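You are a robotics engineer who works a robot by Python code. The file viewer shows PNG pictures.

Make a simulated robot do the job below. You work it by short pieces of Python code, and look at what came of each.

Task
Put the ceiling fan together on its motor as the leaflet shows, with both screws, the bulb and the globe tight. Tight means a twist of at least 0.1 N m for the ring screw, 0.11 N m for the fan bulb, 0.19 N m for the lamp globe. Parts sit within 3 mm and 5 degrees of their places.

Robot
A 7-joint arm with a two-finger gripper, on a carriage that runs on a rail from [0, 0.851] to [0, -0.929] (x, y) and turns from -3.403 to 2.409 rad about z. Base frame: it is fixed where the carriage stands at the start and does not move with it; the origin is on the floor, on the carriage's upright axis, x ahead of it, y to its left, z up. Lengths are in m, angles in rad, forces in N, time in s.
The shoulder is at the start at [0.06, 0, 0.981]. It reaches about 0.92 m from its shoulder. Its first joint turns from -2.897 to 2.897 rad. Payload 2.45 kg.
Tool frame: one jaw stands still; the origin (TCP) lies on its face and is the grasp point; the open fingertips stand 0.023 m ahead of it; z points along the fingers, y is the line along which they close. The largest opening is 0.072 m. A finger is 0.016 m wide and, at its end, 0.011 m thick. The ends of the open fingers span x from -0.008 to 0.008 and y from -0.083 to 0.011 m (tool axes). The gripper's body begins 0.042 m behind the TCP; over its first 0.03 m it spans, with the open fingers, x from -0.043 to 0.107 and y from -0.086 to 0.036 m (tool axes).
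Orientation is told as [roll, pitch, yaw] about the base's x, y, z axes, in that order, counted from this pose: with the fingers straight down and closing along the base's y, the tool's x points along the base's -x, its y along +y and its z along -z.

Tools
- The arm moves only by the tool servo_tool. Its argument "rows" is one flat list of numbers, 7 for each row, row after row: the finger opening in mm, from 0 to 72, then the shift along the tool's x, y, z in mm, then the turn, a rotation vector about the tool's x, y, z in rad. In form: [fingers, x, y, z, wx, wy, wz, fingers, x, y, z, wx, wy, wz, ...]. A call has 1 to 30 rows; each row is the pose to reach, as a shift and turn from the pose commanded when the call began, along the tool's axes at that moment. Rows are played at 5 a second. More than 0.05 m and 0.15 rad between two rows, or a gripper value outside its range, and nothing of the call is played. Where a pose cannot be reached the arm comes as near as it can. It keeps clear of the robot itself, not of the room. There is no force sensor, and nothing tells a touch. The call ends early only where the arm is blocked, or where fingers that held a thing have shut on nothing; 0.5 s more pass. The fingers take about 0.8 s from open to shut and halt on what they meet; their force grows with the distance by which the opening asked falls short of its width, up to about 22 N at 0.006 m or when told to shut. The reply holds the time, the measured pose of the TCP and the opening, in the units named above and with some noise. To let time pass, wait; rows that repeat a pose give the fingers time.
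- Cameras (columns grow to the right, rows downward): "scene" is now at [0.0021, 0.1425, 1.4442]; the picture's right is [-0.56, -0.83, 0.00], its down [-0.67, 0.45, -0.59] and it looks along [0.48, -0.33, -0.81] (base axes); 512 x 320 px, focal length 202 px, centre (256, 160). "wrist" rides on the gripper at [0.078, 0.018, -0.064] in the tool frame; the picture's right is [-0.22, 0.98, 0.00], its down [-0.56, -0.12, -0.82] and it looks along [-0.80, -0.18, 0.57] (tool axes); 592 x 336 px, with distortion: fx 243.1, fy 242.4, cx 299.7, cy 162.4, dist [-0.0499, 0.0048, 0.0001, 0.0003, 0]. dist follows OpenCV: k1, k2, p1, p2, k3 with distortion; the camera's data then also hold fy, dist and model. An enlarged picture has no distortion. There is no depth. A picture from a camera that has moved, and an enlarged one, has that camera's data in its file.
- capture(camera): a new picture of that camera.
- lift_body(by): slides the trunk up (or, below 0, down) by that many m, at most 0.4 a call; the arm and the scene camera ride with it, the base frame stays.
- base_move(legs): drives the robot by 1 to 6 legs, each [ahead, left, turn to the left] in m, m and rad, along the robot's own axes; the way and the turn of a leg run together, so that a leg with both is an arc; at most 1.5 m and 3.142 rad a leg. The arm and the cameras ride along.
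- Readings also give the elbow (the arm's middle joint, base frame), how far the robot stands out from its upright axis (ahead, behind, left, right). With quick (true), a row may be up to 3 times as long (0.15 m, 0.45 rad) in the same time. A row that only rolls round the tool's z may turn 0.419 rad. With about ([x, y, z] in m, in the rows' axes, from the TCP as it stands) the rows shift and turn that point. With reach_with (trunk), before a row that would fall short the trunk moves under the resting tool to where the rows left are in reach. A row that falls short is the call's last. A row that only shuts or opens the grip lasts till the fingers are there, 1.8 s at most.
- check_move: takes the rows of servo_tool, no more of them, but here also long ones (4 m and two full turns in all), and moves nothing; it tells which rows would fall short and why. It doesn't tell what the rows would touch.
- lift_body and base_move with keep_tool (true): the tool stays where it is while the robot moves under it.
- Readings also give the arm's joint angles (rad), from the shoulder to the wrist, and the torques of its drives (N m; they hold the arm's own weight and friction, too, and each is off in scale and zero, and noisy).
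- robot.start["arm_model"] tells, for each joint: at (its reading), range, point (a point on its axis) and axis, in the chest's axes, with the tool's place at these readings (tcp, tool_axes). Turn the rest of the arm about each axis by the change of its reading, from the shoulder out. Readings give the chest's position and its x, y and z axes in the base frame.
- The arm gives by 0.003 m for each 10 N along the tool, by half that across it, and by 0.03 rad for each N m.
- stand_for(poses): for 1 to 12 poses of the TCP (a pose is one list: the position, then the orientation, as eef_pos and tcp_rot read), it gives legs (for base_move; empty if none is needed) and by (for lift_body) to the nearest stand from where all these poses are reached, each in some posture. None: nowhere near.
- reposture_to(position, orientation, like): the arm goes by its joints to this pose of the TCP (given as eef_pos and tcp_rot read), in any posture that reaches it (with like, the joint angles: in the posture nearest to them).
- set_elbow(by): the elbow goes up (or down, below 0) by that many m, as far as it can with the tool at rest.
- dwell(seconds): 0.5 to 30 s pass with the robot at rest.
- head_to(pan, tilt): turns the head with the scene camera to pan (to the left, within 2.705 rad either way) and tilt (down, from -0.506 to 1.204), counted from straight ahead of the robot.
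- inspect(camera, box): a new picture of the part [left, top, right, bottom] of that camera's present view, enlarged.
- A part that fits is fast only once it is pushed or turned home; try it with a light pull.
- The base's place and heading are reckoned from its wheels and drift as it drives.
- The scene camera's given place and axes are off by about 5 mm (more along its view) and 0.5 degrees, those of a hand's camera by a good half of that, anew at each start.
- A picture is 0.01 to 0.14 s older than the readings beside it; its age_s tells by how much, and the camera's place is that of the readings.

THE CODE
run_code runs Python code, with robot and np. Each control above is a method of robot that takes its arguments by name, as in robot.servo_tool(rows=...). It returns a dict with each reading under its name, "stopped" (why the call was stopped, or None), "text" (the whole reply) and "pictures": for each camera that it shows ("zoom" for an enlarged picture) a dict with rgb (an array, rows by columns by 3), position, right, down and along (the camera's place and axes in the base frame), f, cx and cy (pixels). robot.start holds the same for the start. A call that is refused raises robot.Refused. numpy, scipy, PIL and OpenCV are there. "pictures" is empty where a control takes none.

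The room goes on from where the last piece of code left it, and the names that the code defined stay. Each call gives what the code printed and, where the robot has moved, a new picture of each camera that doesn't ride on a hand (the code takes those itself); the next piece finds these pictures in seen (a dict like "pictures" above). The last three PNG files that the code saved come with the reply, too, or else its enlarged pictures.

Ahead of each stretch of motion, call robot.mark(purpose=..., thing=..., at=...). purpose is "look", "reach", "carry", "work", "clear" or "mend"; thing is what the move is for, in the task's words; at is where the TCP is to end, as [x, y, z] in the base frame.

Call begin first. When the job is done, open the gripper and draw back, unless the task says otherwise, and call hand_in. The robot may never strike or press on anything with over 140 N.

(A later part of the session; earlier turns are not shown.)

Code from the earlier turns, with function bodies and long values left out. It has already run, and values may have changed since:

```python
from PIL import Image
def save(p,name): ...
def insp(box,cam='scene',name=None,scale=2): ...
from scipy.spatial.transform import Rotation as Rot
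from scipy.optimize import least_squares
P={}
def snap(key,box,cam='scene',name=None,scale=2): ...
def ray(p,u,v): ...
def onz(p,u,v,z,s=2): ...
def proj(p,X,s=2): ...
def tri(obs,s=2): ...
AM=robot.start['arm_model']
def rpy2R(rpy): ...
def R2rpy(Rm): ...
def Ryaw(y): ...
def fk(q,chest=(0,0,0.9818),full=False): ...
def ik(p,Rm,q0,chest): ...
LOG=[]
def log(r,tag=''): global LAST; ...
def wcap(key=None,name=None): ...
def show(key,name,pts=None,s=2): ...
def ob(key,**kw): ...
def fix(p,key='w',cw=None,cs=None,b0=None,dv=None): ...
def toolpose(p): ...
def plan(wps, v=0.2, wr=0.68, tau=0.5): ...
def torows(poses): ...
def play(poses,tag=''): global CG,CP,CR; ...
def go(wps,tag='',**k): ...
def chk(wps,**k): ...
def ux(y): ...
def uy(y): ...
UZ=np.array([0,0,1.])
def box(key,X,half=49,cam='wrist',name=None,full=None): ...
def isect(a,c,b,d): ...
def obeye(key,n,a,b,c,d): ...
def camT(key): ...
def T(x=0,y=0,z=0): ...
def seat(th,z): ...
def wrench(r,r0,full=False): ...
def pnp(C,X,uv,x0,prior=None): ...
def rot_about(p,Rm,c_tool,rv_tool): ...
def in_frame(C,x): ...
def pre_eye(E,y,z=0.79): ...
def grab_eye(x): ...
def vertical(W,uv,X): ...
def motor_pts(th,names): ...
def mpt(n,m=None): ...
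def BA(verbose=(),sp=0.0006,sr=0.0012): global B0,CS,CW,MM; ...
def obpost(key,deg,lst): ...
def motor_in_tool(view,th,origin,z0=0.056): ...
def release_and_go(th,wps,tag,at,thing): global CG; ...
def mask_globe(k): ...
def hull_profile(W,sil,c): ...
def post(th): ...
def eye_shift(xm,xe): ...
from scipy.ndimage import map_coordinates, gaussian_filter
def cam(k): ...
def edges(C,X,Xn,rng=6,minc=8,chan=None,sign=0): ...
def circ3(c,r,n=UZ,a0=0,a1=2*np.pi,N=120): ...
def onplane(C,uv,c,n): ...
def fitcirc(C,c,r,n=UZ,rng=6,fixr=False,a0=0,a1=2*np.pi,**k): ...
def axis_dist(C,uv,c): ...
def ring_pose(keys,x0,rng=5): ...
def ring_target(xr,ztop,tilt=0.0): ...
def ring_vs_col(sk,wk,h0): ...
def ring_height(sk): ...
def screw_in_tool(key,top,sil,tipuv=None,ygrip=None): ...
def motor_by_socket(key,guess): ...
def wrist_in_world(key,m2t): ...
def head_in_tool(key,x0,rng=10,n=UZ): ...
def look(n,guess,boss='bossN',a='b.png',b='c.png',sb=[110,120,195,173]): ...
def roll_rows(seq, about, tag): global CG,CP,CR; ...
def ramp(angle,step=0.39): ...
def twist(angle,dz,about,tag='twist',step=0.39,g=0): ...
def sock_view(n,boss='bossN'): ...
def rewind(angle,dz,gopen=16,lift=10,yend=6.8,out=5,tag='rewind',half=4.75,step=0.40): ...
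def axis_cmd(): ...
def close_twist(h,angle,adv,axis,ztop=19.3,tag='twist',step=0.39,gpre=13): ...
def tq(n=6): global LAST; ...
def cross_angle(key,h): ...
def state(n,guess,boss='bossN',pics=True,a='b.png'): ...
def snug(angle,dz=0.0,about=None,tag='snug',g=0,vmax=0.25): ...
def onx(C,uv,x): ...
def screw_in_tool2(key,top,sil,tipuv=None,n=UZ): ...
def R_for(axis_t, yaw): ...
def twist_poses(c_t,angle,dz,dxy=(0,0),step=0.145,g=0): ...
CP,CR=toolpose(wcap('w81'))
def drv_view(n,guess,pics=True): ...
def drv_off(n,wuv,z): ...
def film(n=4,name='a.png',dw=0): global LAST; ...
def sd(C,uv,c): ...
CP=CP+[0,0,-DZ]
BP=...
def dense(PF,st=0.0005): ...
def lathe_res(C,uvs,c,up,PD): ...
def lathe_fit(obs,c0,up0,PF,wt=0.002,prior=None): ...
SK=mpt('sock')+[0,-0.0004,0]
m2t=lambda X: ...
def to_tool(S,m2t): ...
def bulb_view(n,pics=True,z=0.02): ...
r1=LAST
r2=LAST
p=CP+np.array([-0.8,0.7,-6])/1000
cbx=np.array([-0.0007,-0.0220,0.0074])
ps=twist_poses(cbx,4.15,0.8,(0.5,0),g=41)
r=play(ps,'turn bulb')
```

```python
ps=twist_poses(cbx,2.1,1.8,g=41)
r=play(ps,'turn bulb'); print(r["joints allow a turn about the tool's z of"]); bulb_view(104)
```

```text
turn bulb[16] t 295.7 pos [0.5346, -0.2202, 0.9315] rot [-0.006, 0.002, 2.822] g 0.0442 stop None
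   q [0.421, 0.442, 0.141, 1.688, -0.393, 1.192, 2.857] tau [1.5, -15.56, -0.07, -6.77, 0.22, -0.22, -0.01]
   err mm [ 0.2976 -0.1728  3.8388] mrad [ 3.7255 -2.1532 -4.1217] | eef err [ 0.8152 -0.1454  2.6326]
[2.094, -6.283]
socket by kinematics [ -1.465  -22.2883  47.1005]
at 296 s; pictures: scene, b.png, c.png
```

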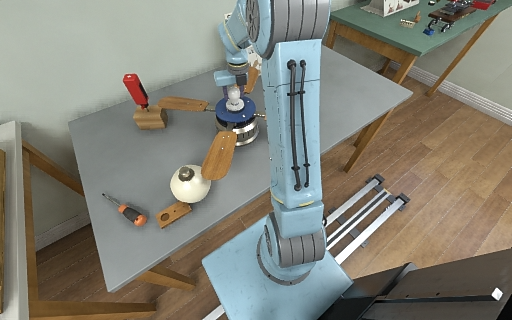

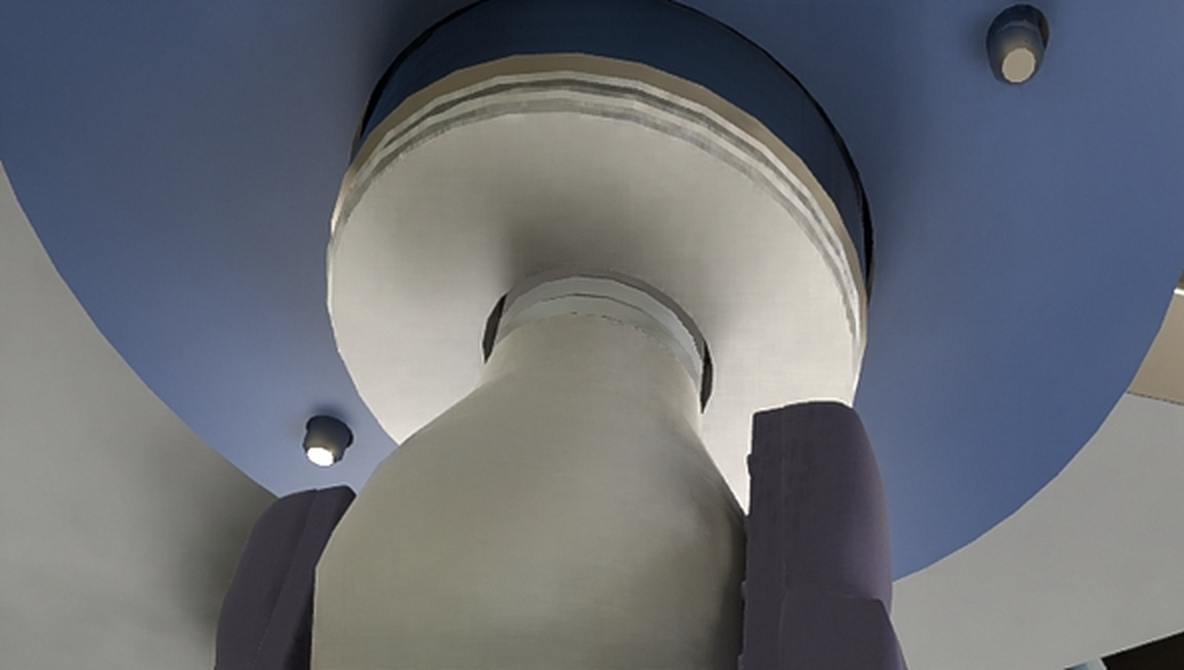

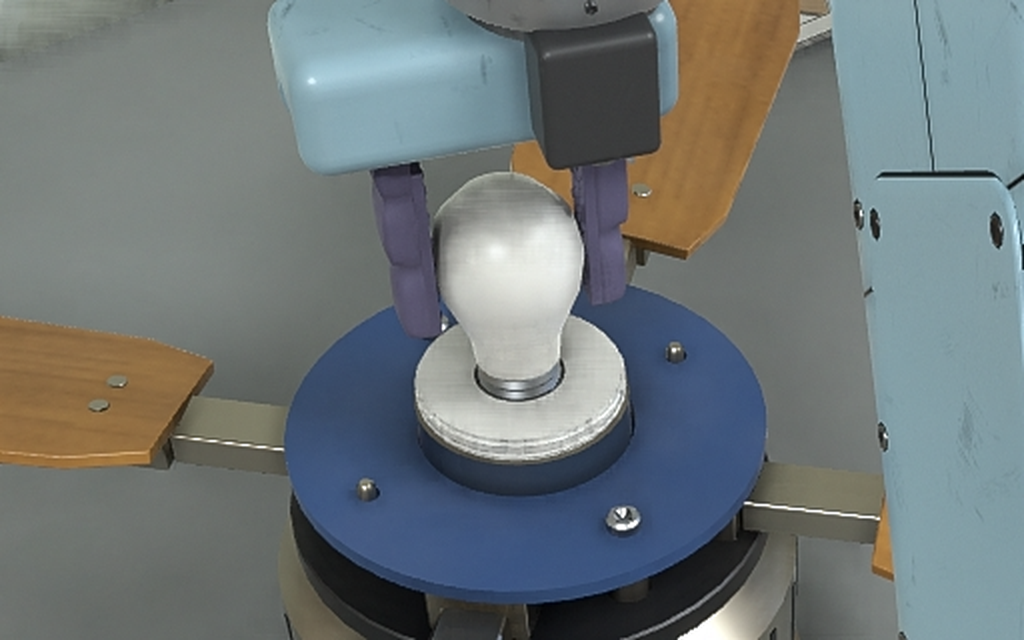

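```python
W=fix(P['w85'],'w'); X=onz(W,670,49.7,0.8851); print(X,[vertical(W,uv,X)[2] for uv in [(669,43.5),(668,33.3)]])
W=fix(P['w91_d'],'w'); show('w90_d','a.png'); Image.open('a.png').crop((0,50,200,450)).resize((400,800),Image.BICUBIC).save('a.png')
def bulb_z(key):
    S=fix(P[key],'s'); c=fitcirc(S,SK-[0,0,0.0204],0.0765,rng=6,a0=np.pi-1.9,a1=np.pi+0.9,minc=4)
    cs=fitcirc(S,SK,0.014,rng=4,fixr=True,a0=np.pi-1.9,a1=np.pi+0.9,chan=np.ones(3),sign=1)[0]
    img=gaussian_filter(S['rgb'].astype(float),(0.7,0.7,0)); zs=np.arange(0.965,0.935,-0.0001); uv=proj(S,np.c_[np.tile(cs[:2],(len(zs),1)),zs],1)
    v=np.stack([map_coordinates(img[...,k],[uv[:,1]-.5,uv[:,0]-.5],order=1) for k in range(3)],1); g=np.linalg.norm(v[8:]-v[:-8],axis=1); i=g.argmax()+4
    PD=dense(BP); s=least_squares(lambda z:lathe_res(S,[2*uv[i]],np.r_[cs[:2],z[0]],UZ,PD),[zs[i]-0.028],x_scale=0.001)
    print(key,'sock',cs,'top px',2*uv[i],'equator z %.4f bottom %.4f'%(s.x[0],s.x[0]-0.0575)); return s.x[0]
for k in ('s102_m','s104_m'): bulb_z(k)
```

```text
[ 0.5403 -0.1849  0.8851] [np.float64(0.8773029222526862), np.float64(0.8639945709346235)]
s102_m sock [ 0.5399 -0.1986  0.8851] top px [496.8732 161.9997] equator z 0.9310 bottom 0.8735
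s104_m sock [ 0.5399 -0.1986  0.8851] top px [498.5548 171.8937] equator z 0.9274 bottom 0.8699
at 296 s; pictures: a.png
```

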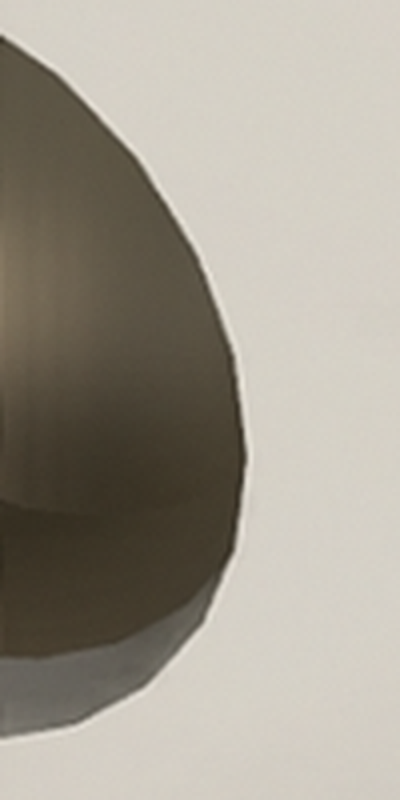

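```python
def rewind_poses(c_t,angle,gopen,gap=5.5,gend=0.8,dz=0,step=0.145,axis=None):
    c0=CP+CR@c_t; S_=ramp(angle,step); n_=len(S_); out=[(CP,CR,gopen)]
    dc=np.zeros(3) if axis is None else np.r_[(axis-c0)[:2],0]
    for i,s in enumerate(S_):
        e=gap*min(1,(i+1)/1.5); e=min(e,gend+(gap-gend)*(n_-1-i)/3)
        R_=Rot.from_rotvec([0,0,angle*s]).as_matrix()@CR
        out.append((c0+dc*s-[0,0,dz*s/1000]-R_@(c_t-[0,e/1000,0]),R_,gopen))
    return out
cbx=np.array([-0.0007,-0.0220,0.004]); AXB=CP+CR@cbx; print(AXB)
cbx=np.array([0.0,-0.0220,0.004])
ps=rewind_poses(cbx,6.25,56,gend=2.0,axis=AXB)
robot.mark(purpose='reach',thing='fan bulb',at=ps[-1][0].tolist())
r=play(ps,'rewind'); bulb_view(105); bulb_z('s105_m')
```

```text
[ 0.54   -0.1989  0.9249]
rewind[30] t 302.4 pos [0.5258, -0.1773, 0.93] rot [0.003, 0.002, 0.594] g 0.0561 stop None
   q [0.944, 0.599, 1.04, 1.765, -0.941, 1.318, -0.696] tau [1.09, -15.45, 3.88, -6.98, 0.03, -0.02, -0.09]
   err mm [ 1.4294 -1.2853  1.3911] mrad [0.3798 0.7009 1.4592] | eef err [ 0.9305 -1.136   1.1326]
rewind[16] t 306.1 pos [0.5324, -0.2232, 0.9312] rot [-0.001, -0.001, 2.794] g 0.0561 stop None
   q [1.101, 0.806, 1.311, 1.693, -1.262, 1.543, -2.89] tau [1.06, -16.77, 5.82, -5.32, 0.27, -0.16, -0.07]
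   err mm [-0.2586 -1.134   3.4391] mrad [ 2.8699 -0.2708  0.1516] | eef err [ 0.6547 -1.7217  2.3326]
socket by kinematics [ -0.7062 -25.6556  46.73  ]
s105_m sock [ 0.5399 -0.1986  0.8851] top px [498.5193 173.6546] equator z 0.9273 bottom 0.8698
at 306 s; pictures: scene, b.png, c.png
```

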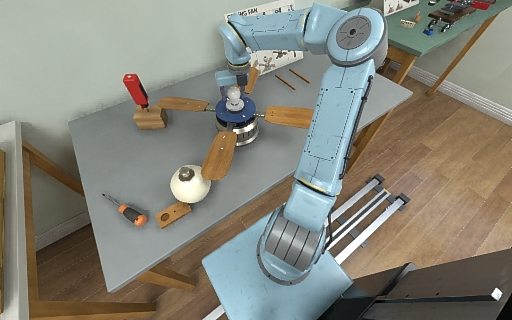

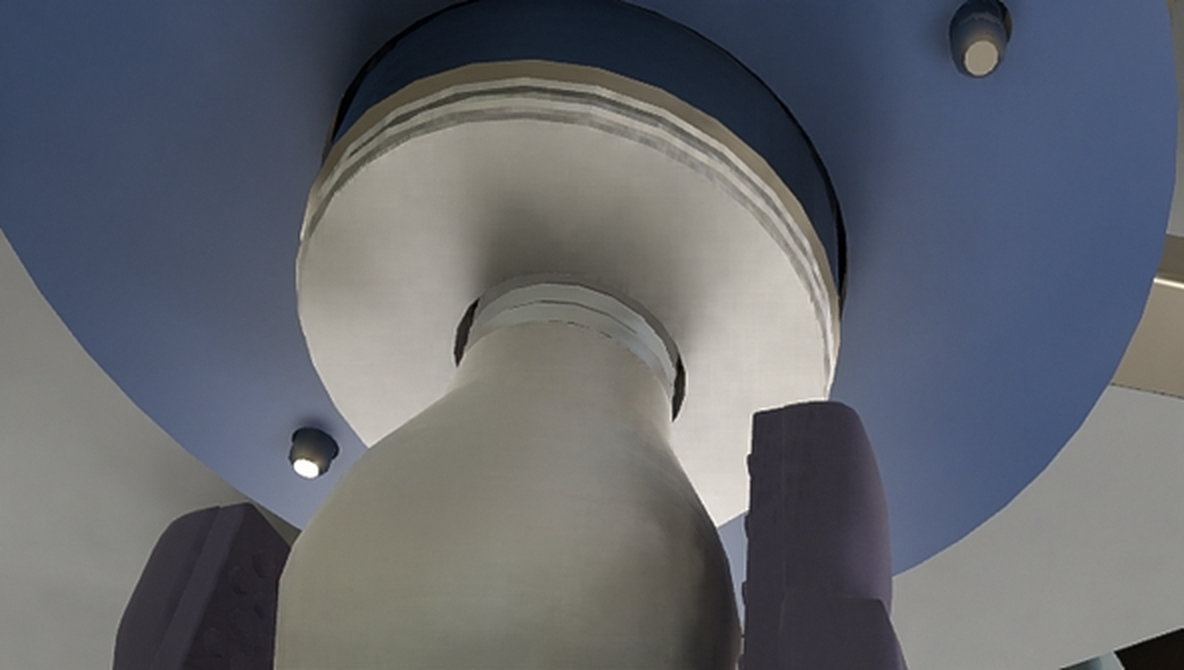

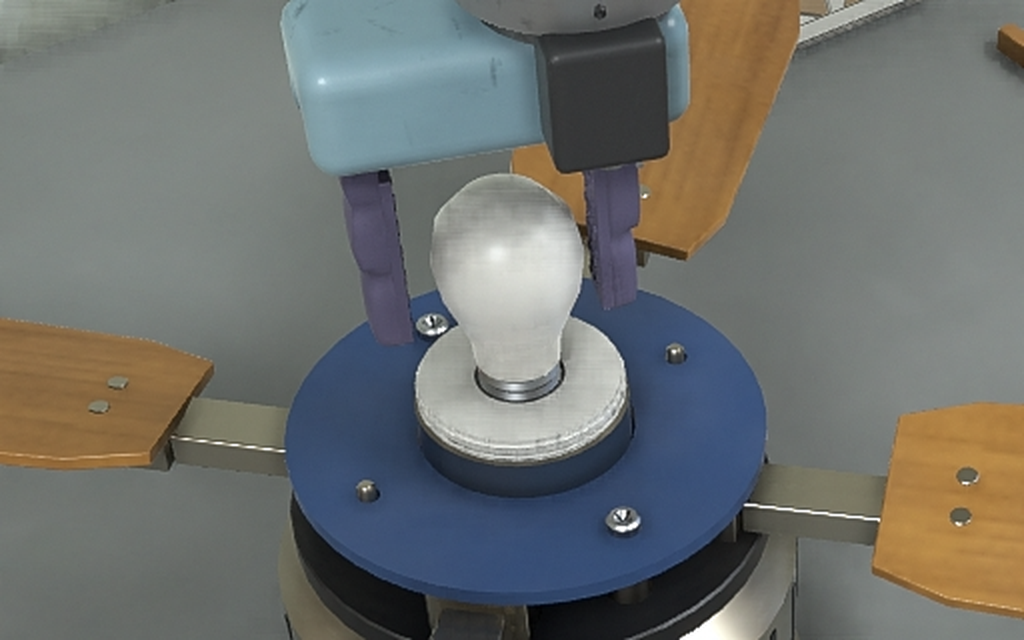

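```python
def close_and_twist(c_t,angle,dz,g,shift,gmid,tag):
    global CP
    keep=CP.copy(); p=T(*shift); CP=p; tw=twist_poses(c_t,angle,dz,g=g); CP=keep
    return play([(p,CR,gmid),(p,CR,g),(p,CR,g)]+tw,tag)
robot.mark(purpose='work',thing='fan bulb',at=T(0,-2.3,3.6).tolist())
r=close_and_twist(cbx,3.6,2.1,41.5,(0,-2.3,0),49,'turn bulb')
if r['joint torques'][6]<0.06 and not r['stopped']:
    r=play(twist_poses(cbx,2.65,1.5,g=41.5),'turn bulb')
bulb_view(106); bulb_z('s106_m'); print(r["joints allow a turn about the tool's z of"])
```

```text
turn bulb[29] t 312.4 pos [0.556, -0.1826, 0.9292] rot [-0.004, 0.002, -0.812] g 0.0439 stop None
   q [0.737, 0.564, 0.747, 1.651, -0.782, 1.292, 0.565] tau [1.38, -16.09, 3.01, -7.88, -0.16, -0.27, -0.16]
   err mm [-0.7542 -0.8393  1.9812] mrad [-3.7588  2.7002 -5.3511] | eef err [0.0476 0.8346 2.4326]
turn bulb[20] t 316.6 pos [0.5339, -0.2204, 0.9274] rot [-0.003, 0.003, 2.828] g 0.0439 stop None
   q [0.424, 0.445, 0.148, 1.698, -0.394, 1.175, 2.864] tau [0.77, -16.0, 0.59, -8.01, 0.52, -0.5, -0.03]
   err mm [0.1242 0.5884 1.7381] mrad [ 3.1229 -4.6921  3.1573] | eef err [ 0.6779 -0.8447  2.1326]
socket by kinematics [ -0.5609 -22.0262  42.2032]
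s106_m sock [ 0.5398 -0.1986  0.8851] top px [499.7133 183.6891] equator z 0.9236 bottom 0.8661
[2.094, -6.283]
at 317 s; pictures: scene, b.png, c.png
```

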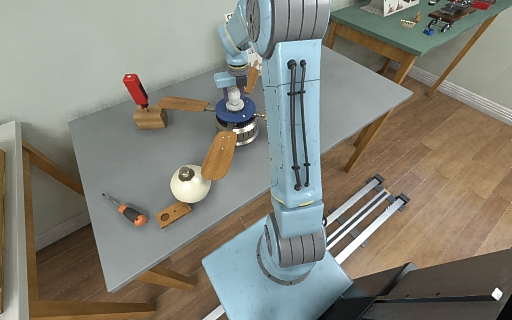

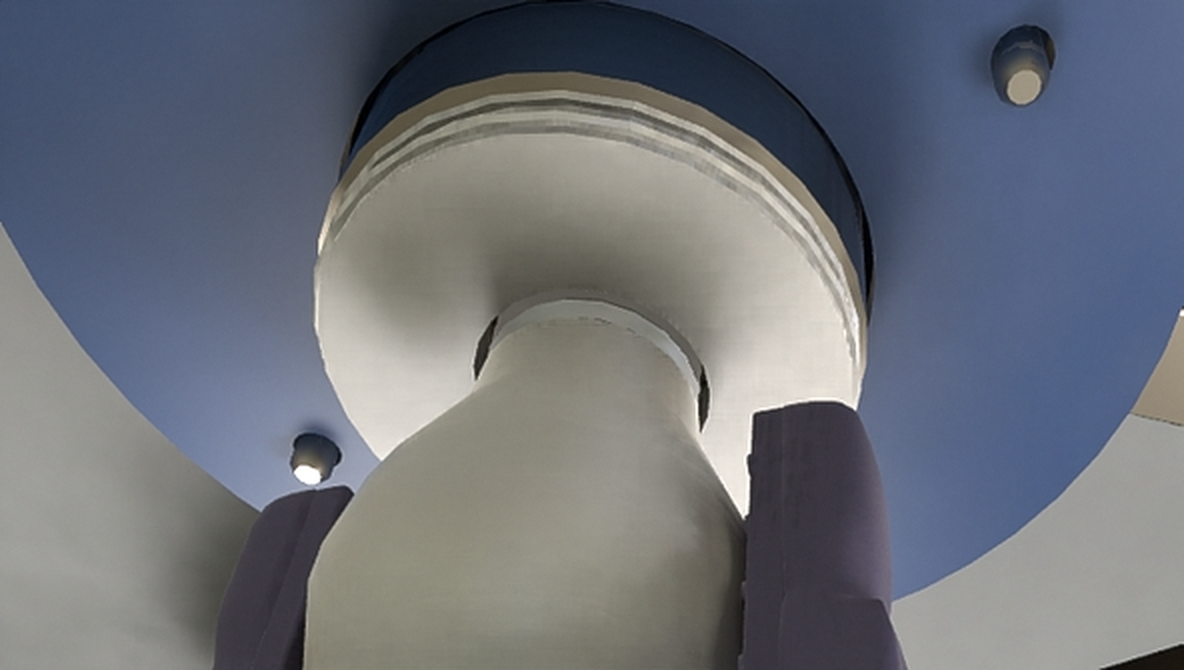

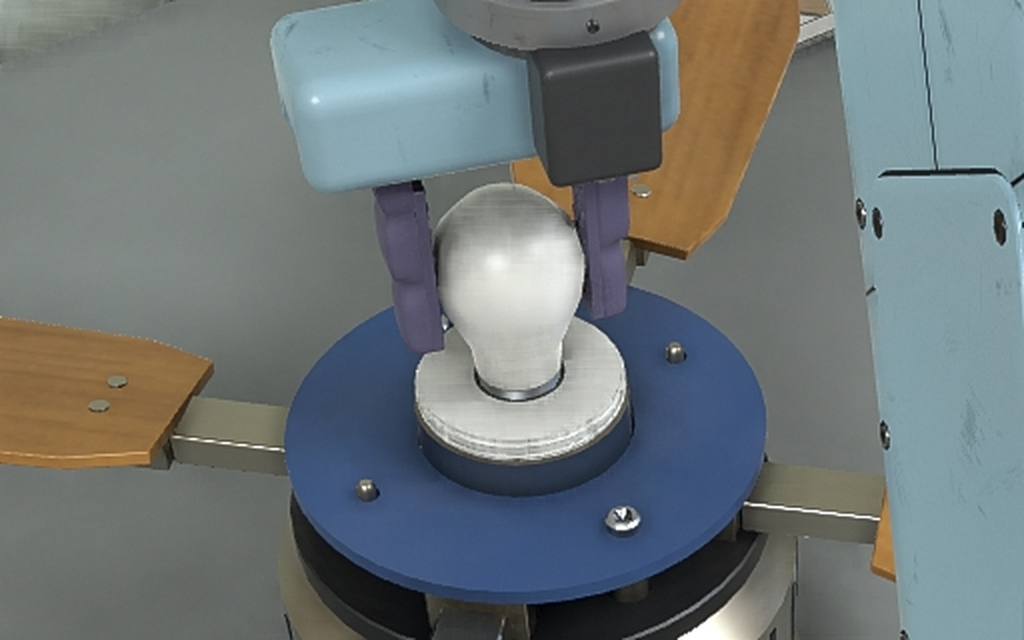

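```python
ps=rewind_poses(cbx,5.2,56,gend=2.0,axis=AXB)
robot.mark(purpose='reach',thing='fan bulb',at=ps[-1][0].tolist())
r=play(ps,'rewind'); bulb_view(107,False)
robot.mark(purpose='work',thing='fan bulb',at=T(0,-2.0,2).tolist())
r=close_and_twist(cbx,2.4,1.4,41.5,(0,-2.0,0),49,'turn bulb'); TB=2.4
bulb_view(108)
try: bulb_z('s108_m')
except Exception as e: print(e)
```

```text
rewind[30] t 323.3 pos [0.5252, -0.1773, 0.9289] rot [0.0, 0.002, 0.665] g 0.056 stop None
   q [0.963, 0.613, 1.072, 1.775, -0.967, 1.323, -0.747] tau [0.95, -14.94, 4.18, -6.98, -0.03, -0.13, -0.05]
   err mm [1.049  0.2807 3.616 ] mrad [ 0.9809 -0.6862  5.8252] | eef err [ 2.068  -0.1714  3.6326]
rewind[8] t 325.3 pos [0.5167, -0.2033, 0.9269] rot [0.002, 0.001, 1.741] g 0.056 stop None
   q [1.084, 0.7, 1.22, 1.778, -1.114, 1.405, -1.808] tau [1.25, -14.96, 5.24, -6.32, 0.01, -0.03, -0.11]
   err mm [ 1.4267 -0.7698  2.4748] mrad [ 0.4354 -1.793   0.5161] | eef err [ 0.3931 -0.273   1.6326]
socket by kinematics [ -1.1306 -23.3096  42.2687]
turn bulb[21] t 329.9 pos [0.5534, -0.1804, 0.9259] rot [-0.001, 0.002, -0.659] g 0.0446 stop None
   q [0.761, 0.574, 0.785, 1.667, -0.805, 1.286, 0.438] tau [1.42, -17.11, 2.29, -8.41, -0.38, -0.44, -0.13]
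   err mm [0.0832 0.7399 0.9063] mrad [ 1.4291  2.7009 -0.0695] | eef err [0.0016 1.1118 2.0326]
socket by kinematics [ -0.4333 -22.2713  40.2517]
s108_m sock [ 0.5401 -0.1986  0.8851] top px [500.3988 187.8692] equator z 0.9224 bottom 0.8649
at 330 s; pictures: scene, b.png, c.png
```

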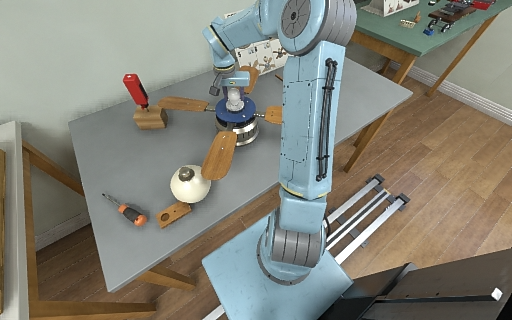

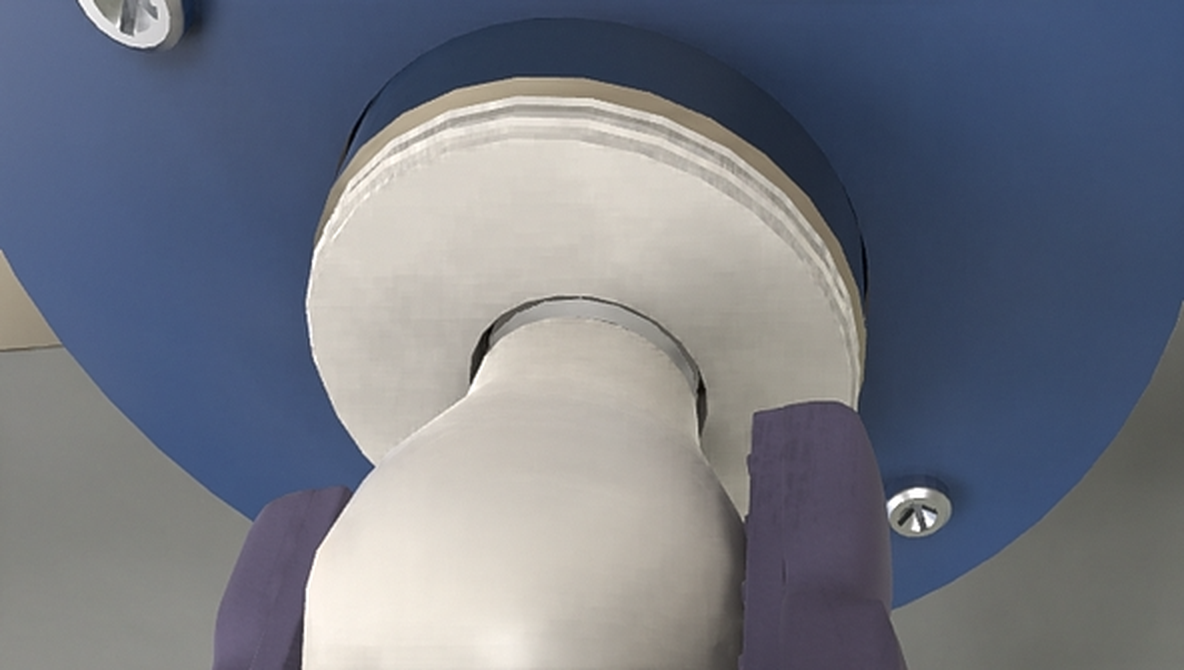

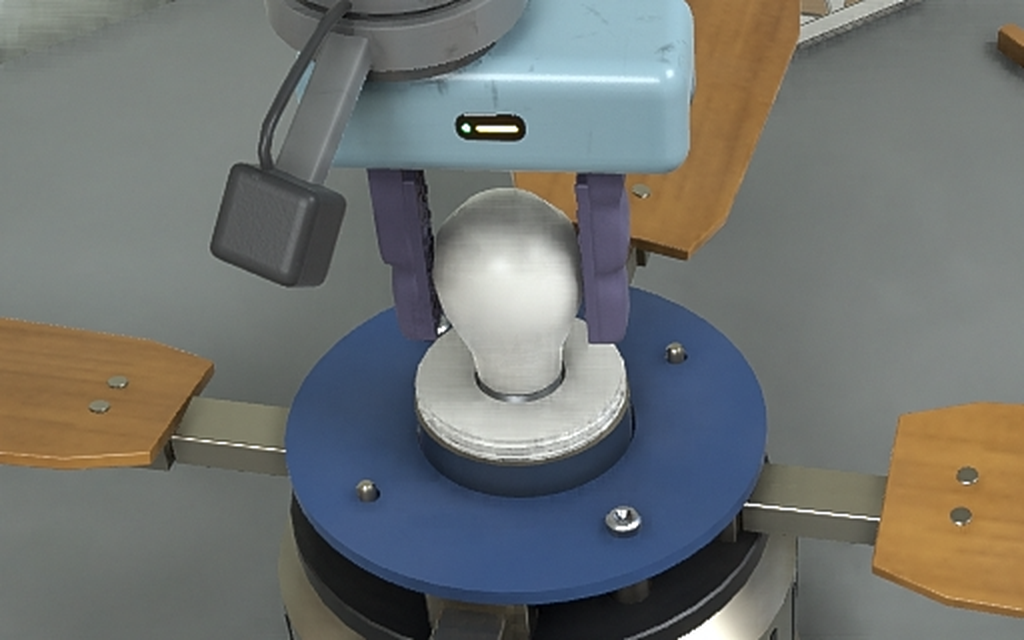

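```python
while TB<5.0:
    r=play(twist_poses(cbx,0.28,0.16,g=41.5),'snug bulb'); TB+=0.28
    if r['joint torques'][6]>0.04 or r['stopped']: break
print(TB); bulb_view(109)
try: bulb_z('s109_m')
except Exception as e: print(e)
```

```text
snug bulb[3] t 330.9 pos [0.5581, -0.1853, 0.9259] rot [-0.002, -0.002, -0.937] g 0.0446 stop None
   q [0.717, 0.564, 0.712, 1.649, -0.763, 1.276, 0.677] tau [1.09, -15.56, 1.86, -7.58, -0.33, -0.35, -0.17]
   err mm [0.761  0.062  1.4554] mrad [-2.4286  0.5022  0.1079] | eef err [0.4127 0.6055 2.1926]
snug bulb[3] t 331.9 pos [0.5628, -0.1912, 0.9249] rot [0.001, 0.002, -1.223] g 0.0446 stop None
   q [0.691, 0.564, 0.663, 1.63, -0.737, 1.278, 0.927] tau [1.06, -16.29, 1.83, -7.26, -0.2, -0.25, -0.05]
   err mm [ 0.1981 -0.2036  2.4029] mrad [-1.0492  3.2763 -6.051 ] | eef err [2.2052 0.1133 1.3526]
snug bulb[3] t 332.8 pos [0.5632, -0.1969, 0.9257] rot [-0.003, 0.004, -1.494] g 0.0446 stop None
   q [0.656, 0.553, 0.593, 1.62, -0.689, 1.267, 1.152] tau [1.45, -17.6, 1.76, -7.36, -0.08, -0.1, -0.08]
   err mm [-0.9373  0.5252  0.9612] mrad [2.2493 2.2882 4.0563] | eef err [1.3053 0.414  2.3126]
snug bulb[3] t 333.8 pos [0.5613, -0.2038, 0.9253] rot [0.0, 0.007, -1.785] g 0.0446 stop None
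   q [0.637, 0.546, 0.541, 1.614, -0.651, 1.255, 1.405] tau [2.55, -18.05, 0.85, -9.56, -0.79, -0.4, -0.18]
   err mm [-0.4195 -0.7698  2.3796] mrad [ 7.2283  0.9573 -6.6156] | eef err [-0.1856 -0.3597  2.0726]
snug bulb[3] t 334.7 pos [0.5604, -0.2102, 0.9247] rot [-0.004, 0.004, -2.055] g 0.0446 stop None
   q [0.6, 0.534, 0.469, 1.614, -0.607, 1.246, 1.634] tau [1.26, -16.84, 1.09, -9.16, -0.21, -0.78, -0.09]
   err mm [-0.3733  0.7339  1.8257] mrad [2.4702 0.8379 4.0261] | eef err [ 1.0005 -0.9851  1.6326]
snug bulb[3] t 335.5 pos [0.5565, -0.2154, 0.9252] rot [-0.001, -0.003, -2.334] g 0.0446 stop None
   q [0.583, 0.524, 0.429, 1.621, -0.585, 1.239, 1.888] tau [1.01, -16.26, 1.39, -7.57, 0.05, -0.04, -0.07]
   err mm [-0.9506 -0.1446  1.239 ] mrad [-0.0442  6.6133  3.2117] | eef err [ 0.7013 -1.2119  2.2926]
snug bulb[3] t 336.5 pos [0.5517, -0.2175, 0.9238] rot [-0.004, 0.002, -2.616] g 0.0446 stop None
   q [0.55, 0.504, 0.356, 1.637, -0.529, 1.22, 2.126] tau [2.61, -17.53, -1.08, -8.18, -0.67, -0.56, -0.14]
   err mm [ 0.626  -0.3416  2.0553] mrad [ 2.8086  2.2076 -0.8586] | eef err [0.7363 0.4725 1.0526]
snug bulb[3] t 337.5 pos [0.5454, -0.2206, 0.9243] rot [-0.001, -0.002, -2.901] g 0.0446 stop None
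   q [0.508, 0.485, 0.281, 1.658, -0.48, 1.201, 2.374] tau [2.07, -16.97, -0.26, -7.18, -0.29, 0.24, -0.15]
   err mm [0.4944 0.447  1.7239] mrad [ 1.2147  2.6538 -4.2982] | eef err [ 0.1287 -0.3266  1.7126]
snug bulb[3] t 338.4 pos [0.5408, -0.2209, 0.9244] rot [-0.003, -0.001, 3.108] g 0.0446 stop None
   q [0.489, 0.469, 0.241, 1.679, -0.449, 1.183, 2.628] tau [1.63, -16.9, -0.18, -7.97, 0.03, -0.49, -0.01]
   err mm [ 1.7895 -0.3199  1.6647] mrad [3.4622 0.2691 0.675 ] | eef err [1.6354 0.0115 1.9726]
snug bulb[3] t 339.2 pos [0.5328, -0.2196, 0.9246] rot [-0.003, -0.001, 2.83] g 0.0446 stop None
   q [0.44, 0.45, 0.168, 1.703, -0.401, 1.166, 2.875] tau [2.46, -18.34, -0.47, -8.0, -0.13, 0.03, -0.11]
   err mm [ 0.6151 -0.1947  1.6497] mrad [ 3.9184 -0.6438  1.932 ] | eef err [-0.3194  0.2372  2.3326]
5.200000000000002
socket by kinematics [ -0.1195 -22.2941  39.2508]
s109_m sock [ 0.54   -0.1986  0.8851] top px [501.3629 194.3112] equator z 0.9209 bottom 0.8634
at 339 s; pictures: scene, b.png, c.png
```

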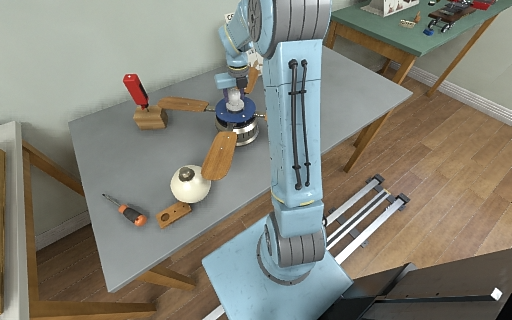

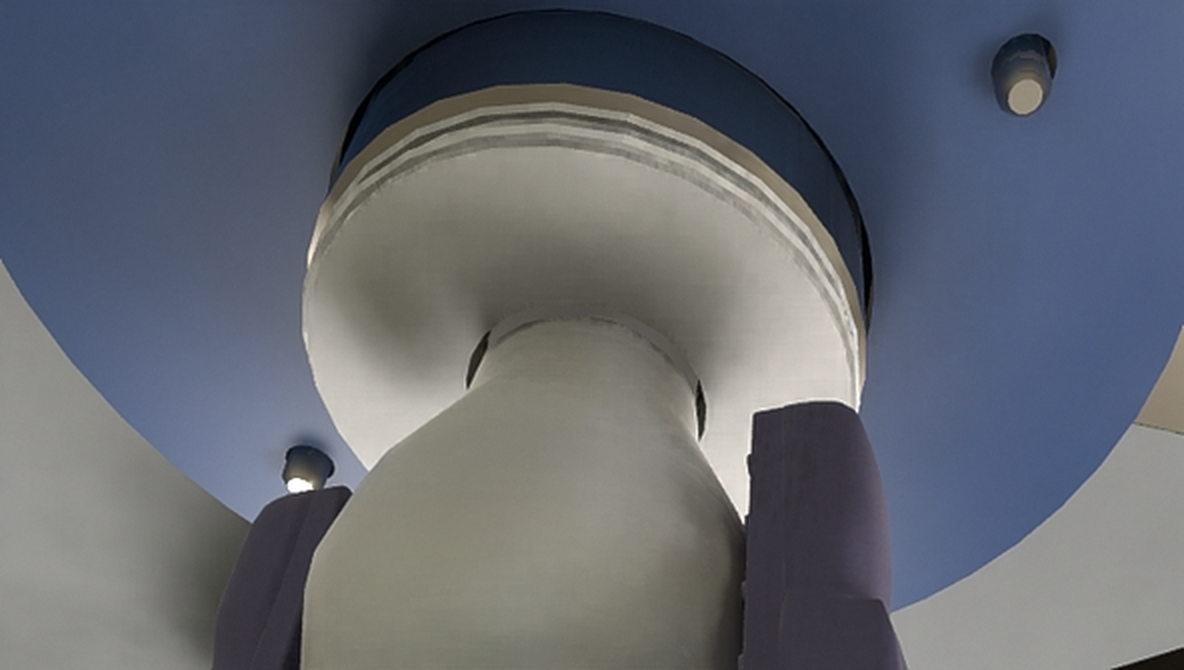

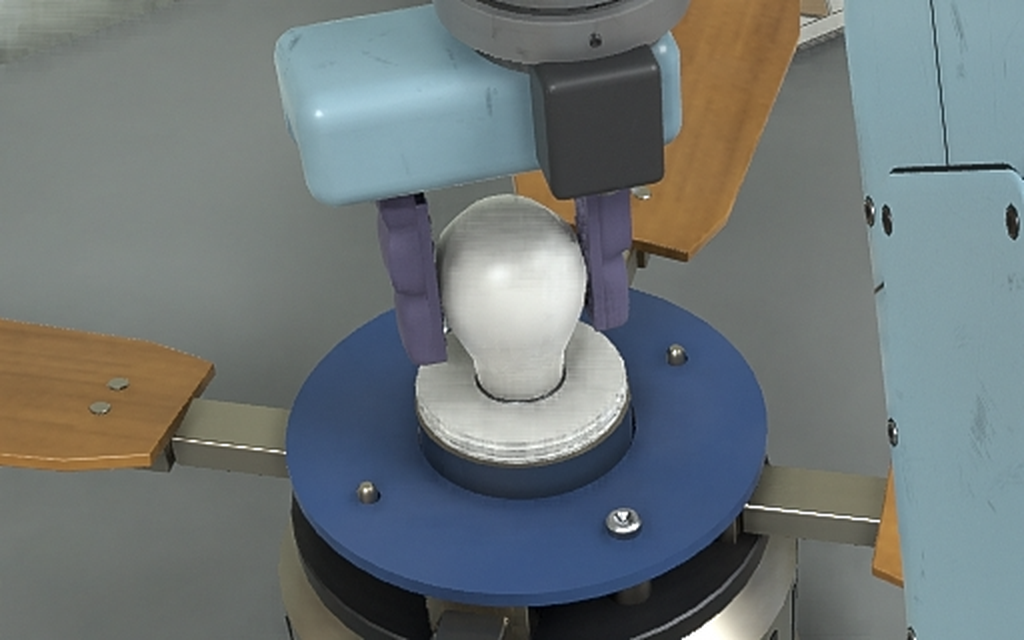

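```python
ps=rewind_poses(cbx,4.05,56,gend=2.0,axis=AXB); print(len(ps))
robot.mark(purpose='reach',thing='fan bulb',at=ps[-1][0].tolist())
r=play(ps,'rewind'); bulb_view(110,False); rfree=r
robot.mark(purpose='work',thing='fan bulb',at=T(0,-2.0,1).tolist())
r=close_and_twist(cbx,0.57,0.3,41.5,(0,-2.0,0),49,'turn bulb'); TB=0.57
while TB<3.7 and r['joint torques'][6]<0.04 and not r['stopped']:
    r=play(twist_poses(cbx,0.43,0.25,g=41.5),'snug bulb'); TB+=0.43
print(TB); bulb_view(111)
try: bulb_z('s111_m')
except Exception as e: print(e)
```

```text
30
rewind[30] t 345.8 pos [0.5268, -0.1805, 0.9232] rot [0.0, 0.001, 0.595] g 0.0566 stop None
   q [0.956, 0.623, 1.061, 1.77, -0.972, 1.316, -0.677] tau [0.82, -15.31, 4.48, -6.54, -0.11, -0.08, -0.07]
   err mm [-0.0393 -1.4352  1.8044] mrad [-1.4244 -0.1759  1.2736] | eef err [ 0.2492 -1.4831  0.9326]
socket by kinematics [ -1.0972 -22.3256  38.5682]
turn bulb[8] t 348.1 pos [0.5398, -0.1768, 0.9233] rot [0.0, 0.008, 0.022] g 0.044 stop None
   q [0.852, 0.59, 0.918, 1.724, -0.881, 1.293, -0.168] tau [0.99, -16.17, 3.86, -8.07, -0.36, -0.94, -0.21]
   err mm [0.3407 0.7757 1.799 ] mrad [-0.7101  4.3911  0.284 ] | eef err [0.3417 0.1312 1.3326]
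snug bulb[4] t 349.5 pos [0.5498, -0.1794, 0.9224] rot [0.003, 0.0, -0.407] g 0.044 stop None
   q [0.791, 0.579, 0.831, 1.693, -0.829, 1.274, 0.222] tau [0.79, -16.08, 2.95, -6.93, -0.11, 0.15, -0.08]
   err mm [-0.2608  0.4359  1.8268] mrad [ 0.7719  0.2976 -0.9341] | eef err [ 1.1278 -0.6731  0.6826]
snug bulb[4] t 350.7 pos [0.5548, -0.1833, 0.9224] rot [-0.003, 0.0, -0.83] g 0.0444 stop None
   q [0.737, 0.572, 0.745, 1.663, -0.785, 1.267, 0.6] tau [1.84, -16.27, 1.82, -6.13, 0.14, 0.28, 0.12]
   err mm [0.4079 0.4067 1.1008] mrad [-3.4653 -3.1744  6.3285] | eef err [-1.4988  0.9001  0.9326]
1.43
socket by kinematics [ -0.2365 -21.6168  37.3895]
s111_m sock [ 0.5399 -0.1986  0.8851] top px [496.4205 148.0655] equator z 0.9362 bottom 0.8787
at 351 s; pictures: scene, b.png, c.png
```

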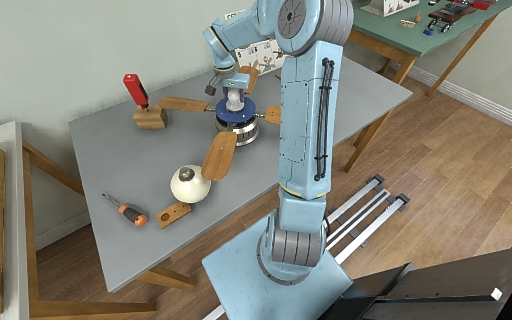

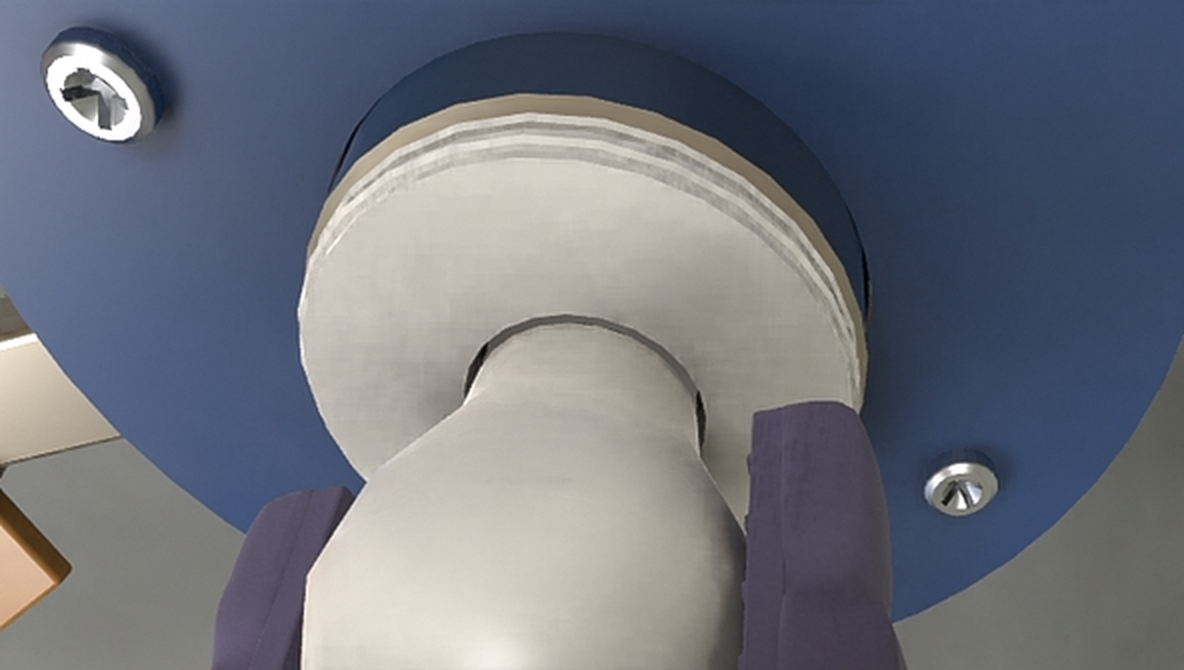

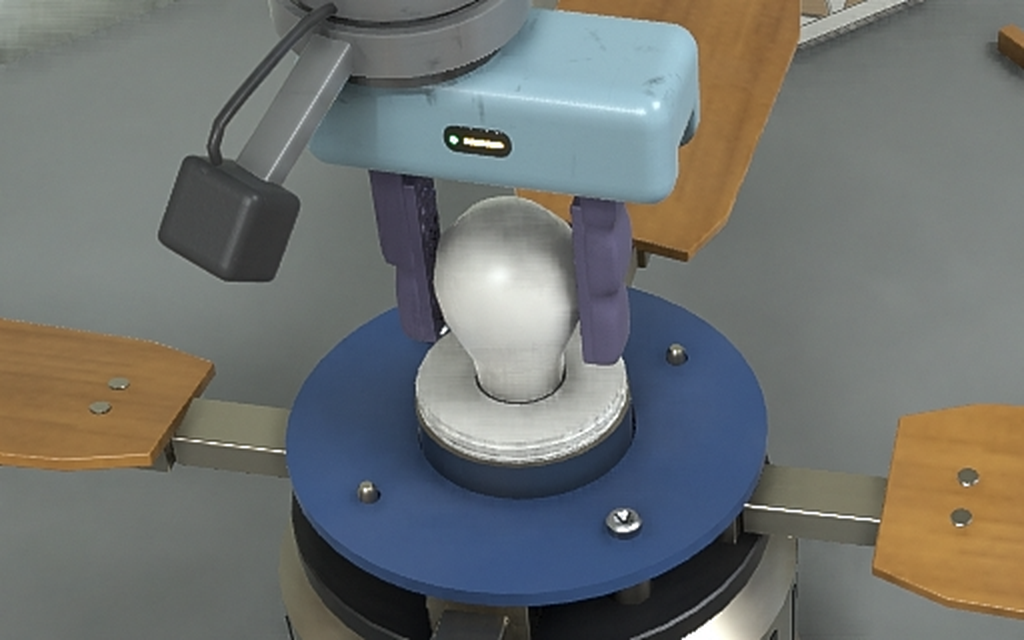

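```python
def frames(q):
    ax=np.array(AM['axis']); ax/=np.linalg.norm(ax,axis=1)[:,None]; Rs=[];R_=np.eye(3);A=[]
    for i in range(7):
        a_=R_@ax[i]; R_=Rot.from_rotvec(a_*(q[i]-AM['at'][i])).as_matrix()@R_; Rs.append(R_); A.append(a_)
    return Rs,A
def greg(q):
    Rs,A=frames(q); Y=np.zeros((7,28))
    for i in range(7):
        for j in range(i,7): Y[i,3*j:3*j+3]=np.cross(UZ,A[i])@Rs[j]
        Y[i,21+i]=1
    return Y
print(sorted(set(t_.split('[')[0] for t_,_ in LOG)))
fr=[l_ for t_,l_ in LOG if t_.split('[')[0] in('rewind','to driver','to bulb','lower','lift','base','release s2','release driver','around bulb','carry s2','presc2','dsc2') or t_.startswith('pre')]
sg=np.array([0.3,0.4,0.3,0.35,0.08,0.08,0.033])
Y=np.concatenate([greg(l_['joint angles'])/sg[:,None] for l_ in fr]); y_=np.concatenate([np.array(l_['joint torques'])/sg for l_ in fr])
GP=np.linalg.solve(Y.T@Y+1e-3*np.eye(28),Y.T@y_); print(len(fr),((Y@GP-y_).reshape(-1,7)*sg).std(0))
def wr6(l_,c_t,tau=None):
    q=l_['joint angles']; pts,ax,Rt=fk(q,(0,0,0),True); c=pts[-1]+Rt@c_t
    J=np.array([np.r_[np.cross(ax[i],c-pts[i]),ax[i]] for i in range(7)]); d=np.array(l_['joint torques'] if tau is None else tau)-greg(q)@GP
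    A=np.r_[J/sg[:,None],np.diag([1/8,1/8,1/15,1/0.2,1/0.2,1/2])]; w_=np.linalg.lstsq(A,np.r_[d/sg,np.zeros(6)],rcond=None)[0]; return w_[:3],-w_[5]
for t_,l_ in LOG[-24:]: F,M=wr6(l_,cbx); print(t_,F.round(1),round(M,3))
```

```text
['adj', 'around bulb', 'base', 'bit down', 'bit press', 'bulb down', 'bulb in', 'carry bulb', 'carry s2', 'carry1', 'carry2', 'carry3', 'carry4', 'carryring', 'carrysc1', 'centre s2', 'clear', 'close4', 'down4', 'downring', 'drive s1', 'drive s2', 'driver back', 'driver in', 'driver to far screw', 'driver to near screw', 'dsc1', 'dsc2', 'dwell', 'grab', 'grip bulb', 'grip driver', 'grip s2', 'grip4', 'gripring', 'gsc1', 'hover', 'ins', 'ins1', 'ins2', 'ins3', 'insc1', 'insc1b', 'insc1c', 'insert s2', 'level', 'lift', 'lift driver', 'liftring', 'lower', 'lower s2', 'lowring', 'lowring2', 'lowsc1', 'open', 'pre1', 'pre2', 'pre3', 'pre4', 'prering', 'presc1', 'presc2', 'press', 'press3', 'pull', 'pull test', 'pull3', 're4', 're4b', 'regrip', 'release driver', 'release s2', 'relring', 'reseat', 'rewind', 'seat', 'slow', 'snug', 'snug bulb', 'start s2', 'step', 'test', 'to bulb', 'to driver', 'turn bulb', 'twist']
32 [0.2075 1.0112 0.266  0.5285 0.0758 0.0965 0.0299]
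bulb in[4] [ 1.5 -0.5 -9.3] 0.032
turn bulb[30] [ 3.2 -2.4  1.9] 0.028
turn bulb[16] [ 0.6 -0.8 -1.9] 0.045
rewind[30] [-0.5 -0.2  1.5] -0.027
rewind[16] [-0.8  0.4 -0.2] 0.018
turn bulb[29] [ 2.1 -1.   0.7] -0.04
turn bulb[20] [ 3.5 -0.2 -0.6] -0.03
rewind[30] [ 0.5 -0.   0.7] 0.031
rewind[8] [-0.7 -0.3  0.7] -0.044
turn bulb[21] [ 2.7 -1.9  2. ] 0.017
snug bulb[3] [ 2.6 -1.5 -1.3] -0.036
snug bulb[3] [ 1.8 -0.9 -1. ] 0.052
snug bulb[3] [ 0.3 -1.   1.2] 0.013
snug bulb[3] [ 3.  -4.3  3.7] -0.033
snug bulb[3] [ 5.5 -2.4  0.4] -0.026
snug bulb[3] [ 1.5 -0.5 -0.5] -0.013
snug bulb[3] [ 1.2 -4.6  1. ] -0.043
snug bulb[3] [-1.9 -1.9  1.1] -0.029
snug bulb[3] [ 2.  -2.   0.4] 0.016
snug bulb[3] [-1.7 -2.2  4. ] -0.018
rewind[30] [-0.1  0.4  0.7] 0.001
turn bulb[8] [ 4.  -0.8  1. ] -0.052
snug bulb[4] [-0.2  0.   0.6] -0.012
snug bulb[4] [-1.8 -0.8 -0.8] 0.179
at 351 s; pictures: none, as the robot has not moved
```

```python
r=play(twist_poses(cbx,0.13,0.08,g=41.5),'snug bulb'); print(wr6(r,cbx))
for i in range(2):
    r=log(robot.dwell(seconds=0.5),'dwell'); print(wr6(r,cbx))
show('w81_g','a.png'); show('w70_g','b.png'); box('s112_g',np.array([0.382,0.073,0.81]),43,'scene','c.png',full=P['s99'])
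```

```text
snug bulb[2] t 351.4 pos [0.5577, -0.1865, 0.9222] rot [-0.003, 0.001, -0.96] g 0.0438 stop None
   q [0.717, 0.571, 0.712, 1.651, -0.766, 1.267, 0.705] tau [1.73, -16.52, 1.43, -7.73, -0.37, 0.1, 0.05]
   err mm [ 0.6323 -0.4659  1.1959] mrad [-2.187   2.6432  8.3512] | eef err [-0.3698 -0.0567  0.8126]
(array([ 0.8321, -2.0567,  0.6964]), np.float64(0.17031929270773893))
dwell t 351.9 pos [0.5578, -0.1867, 0.9222] rot [-0.004, -0.001, -0.963] g 0.0438 stop None
   q [0.717, 0.571, 0.71, 1.651, -0.766, 1.269, 0.707] tau [2.02, -16.8, 1.64, -7.63, -0.36, 0.05, 0.03]
(array([ 0.4749, -2.1794,  1.04  ]), np.float64(0.14644691707857047))
dwell t 352.4 pos [0.5578, -0.1867, 0.9222] rot [-0.004, -0.001, -0.963] g 0.0438 stop None
   q [0.717, 0.571, 0.71, 1.651, -0.766, 1.269, 0.707] tau [2.24, -16.78, 1.57, -7.54, -0.42, 0.0, 0.01]
(array([ 0.3673, -2.503 ,  0.8526]), np.float64(0.13001390285510545))
at 352 s; pictures: scene, a.png, b.png, c.png
```

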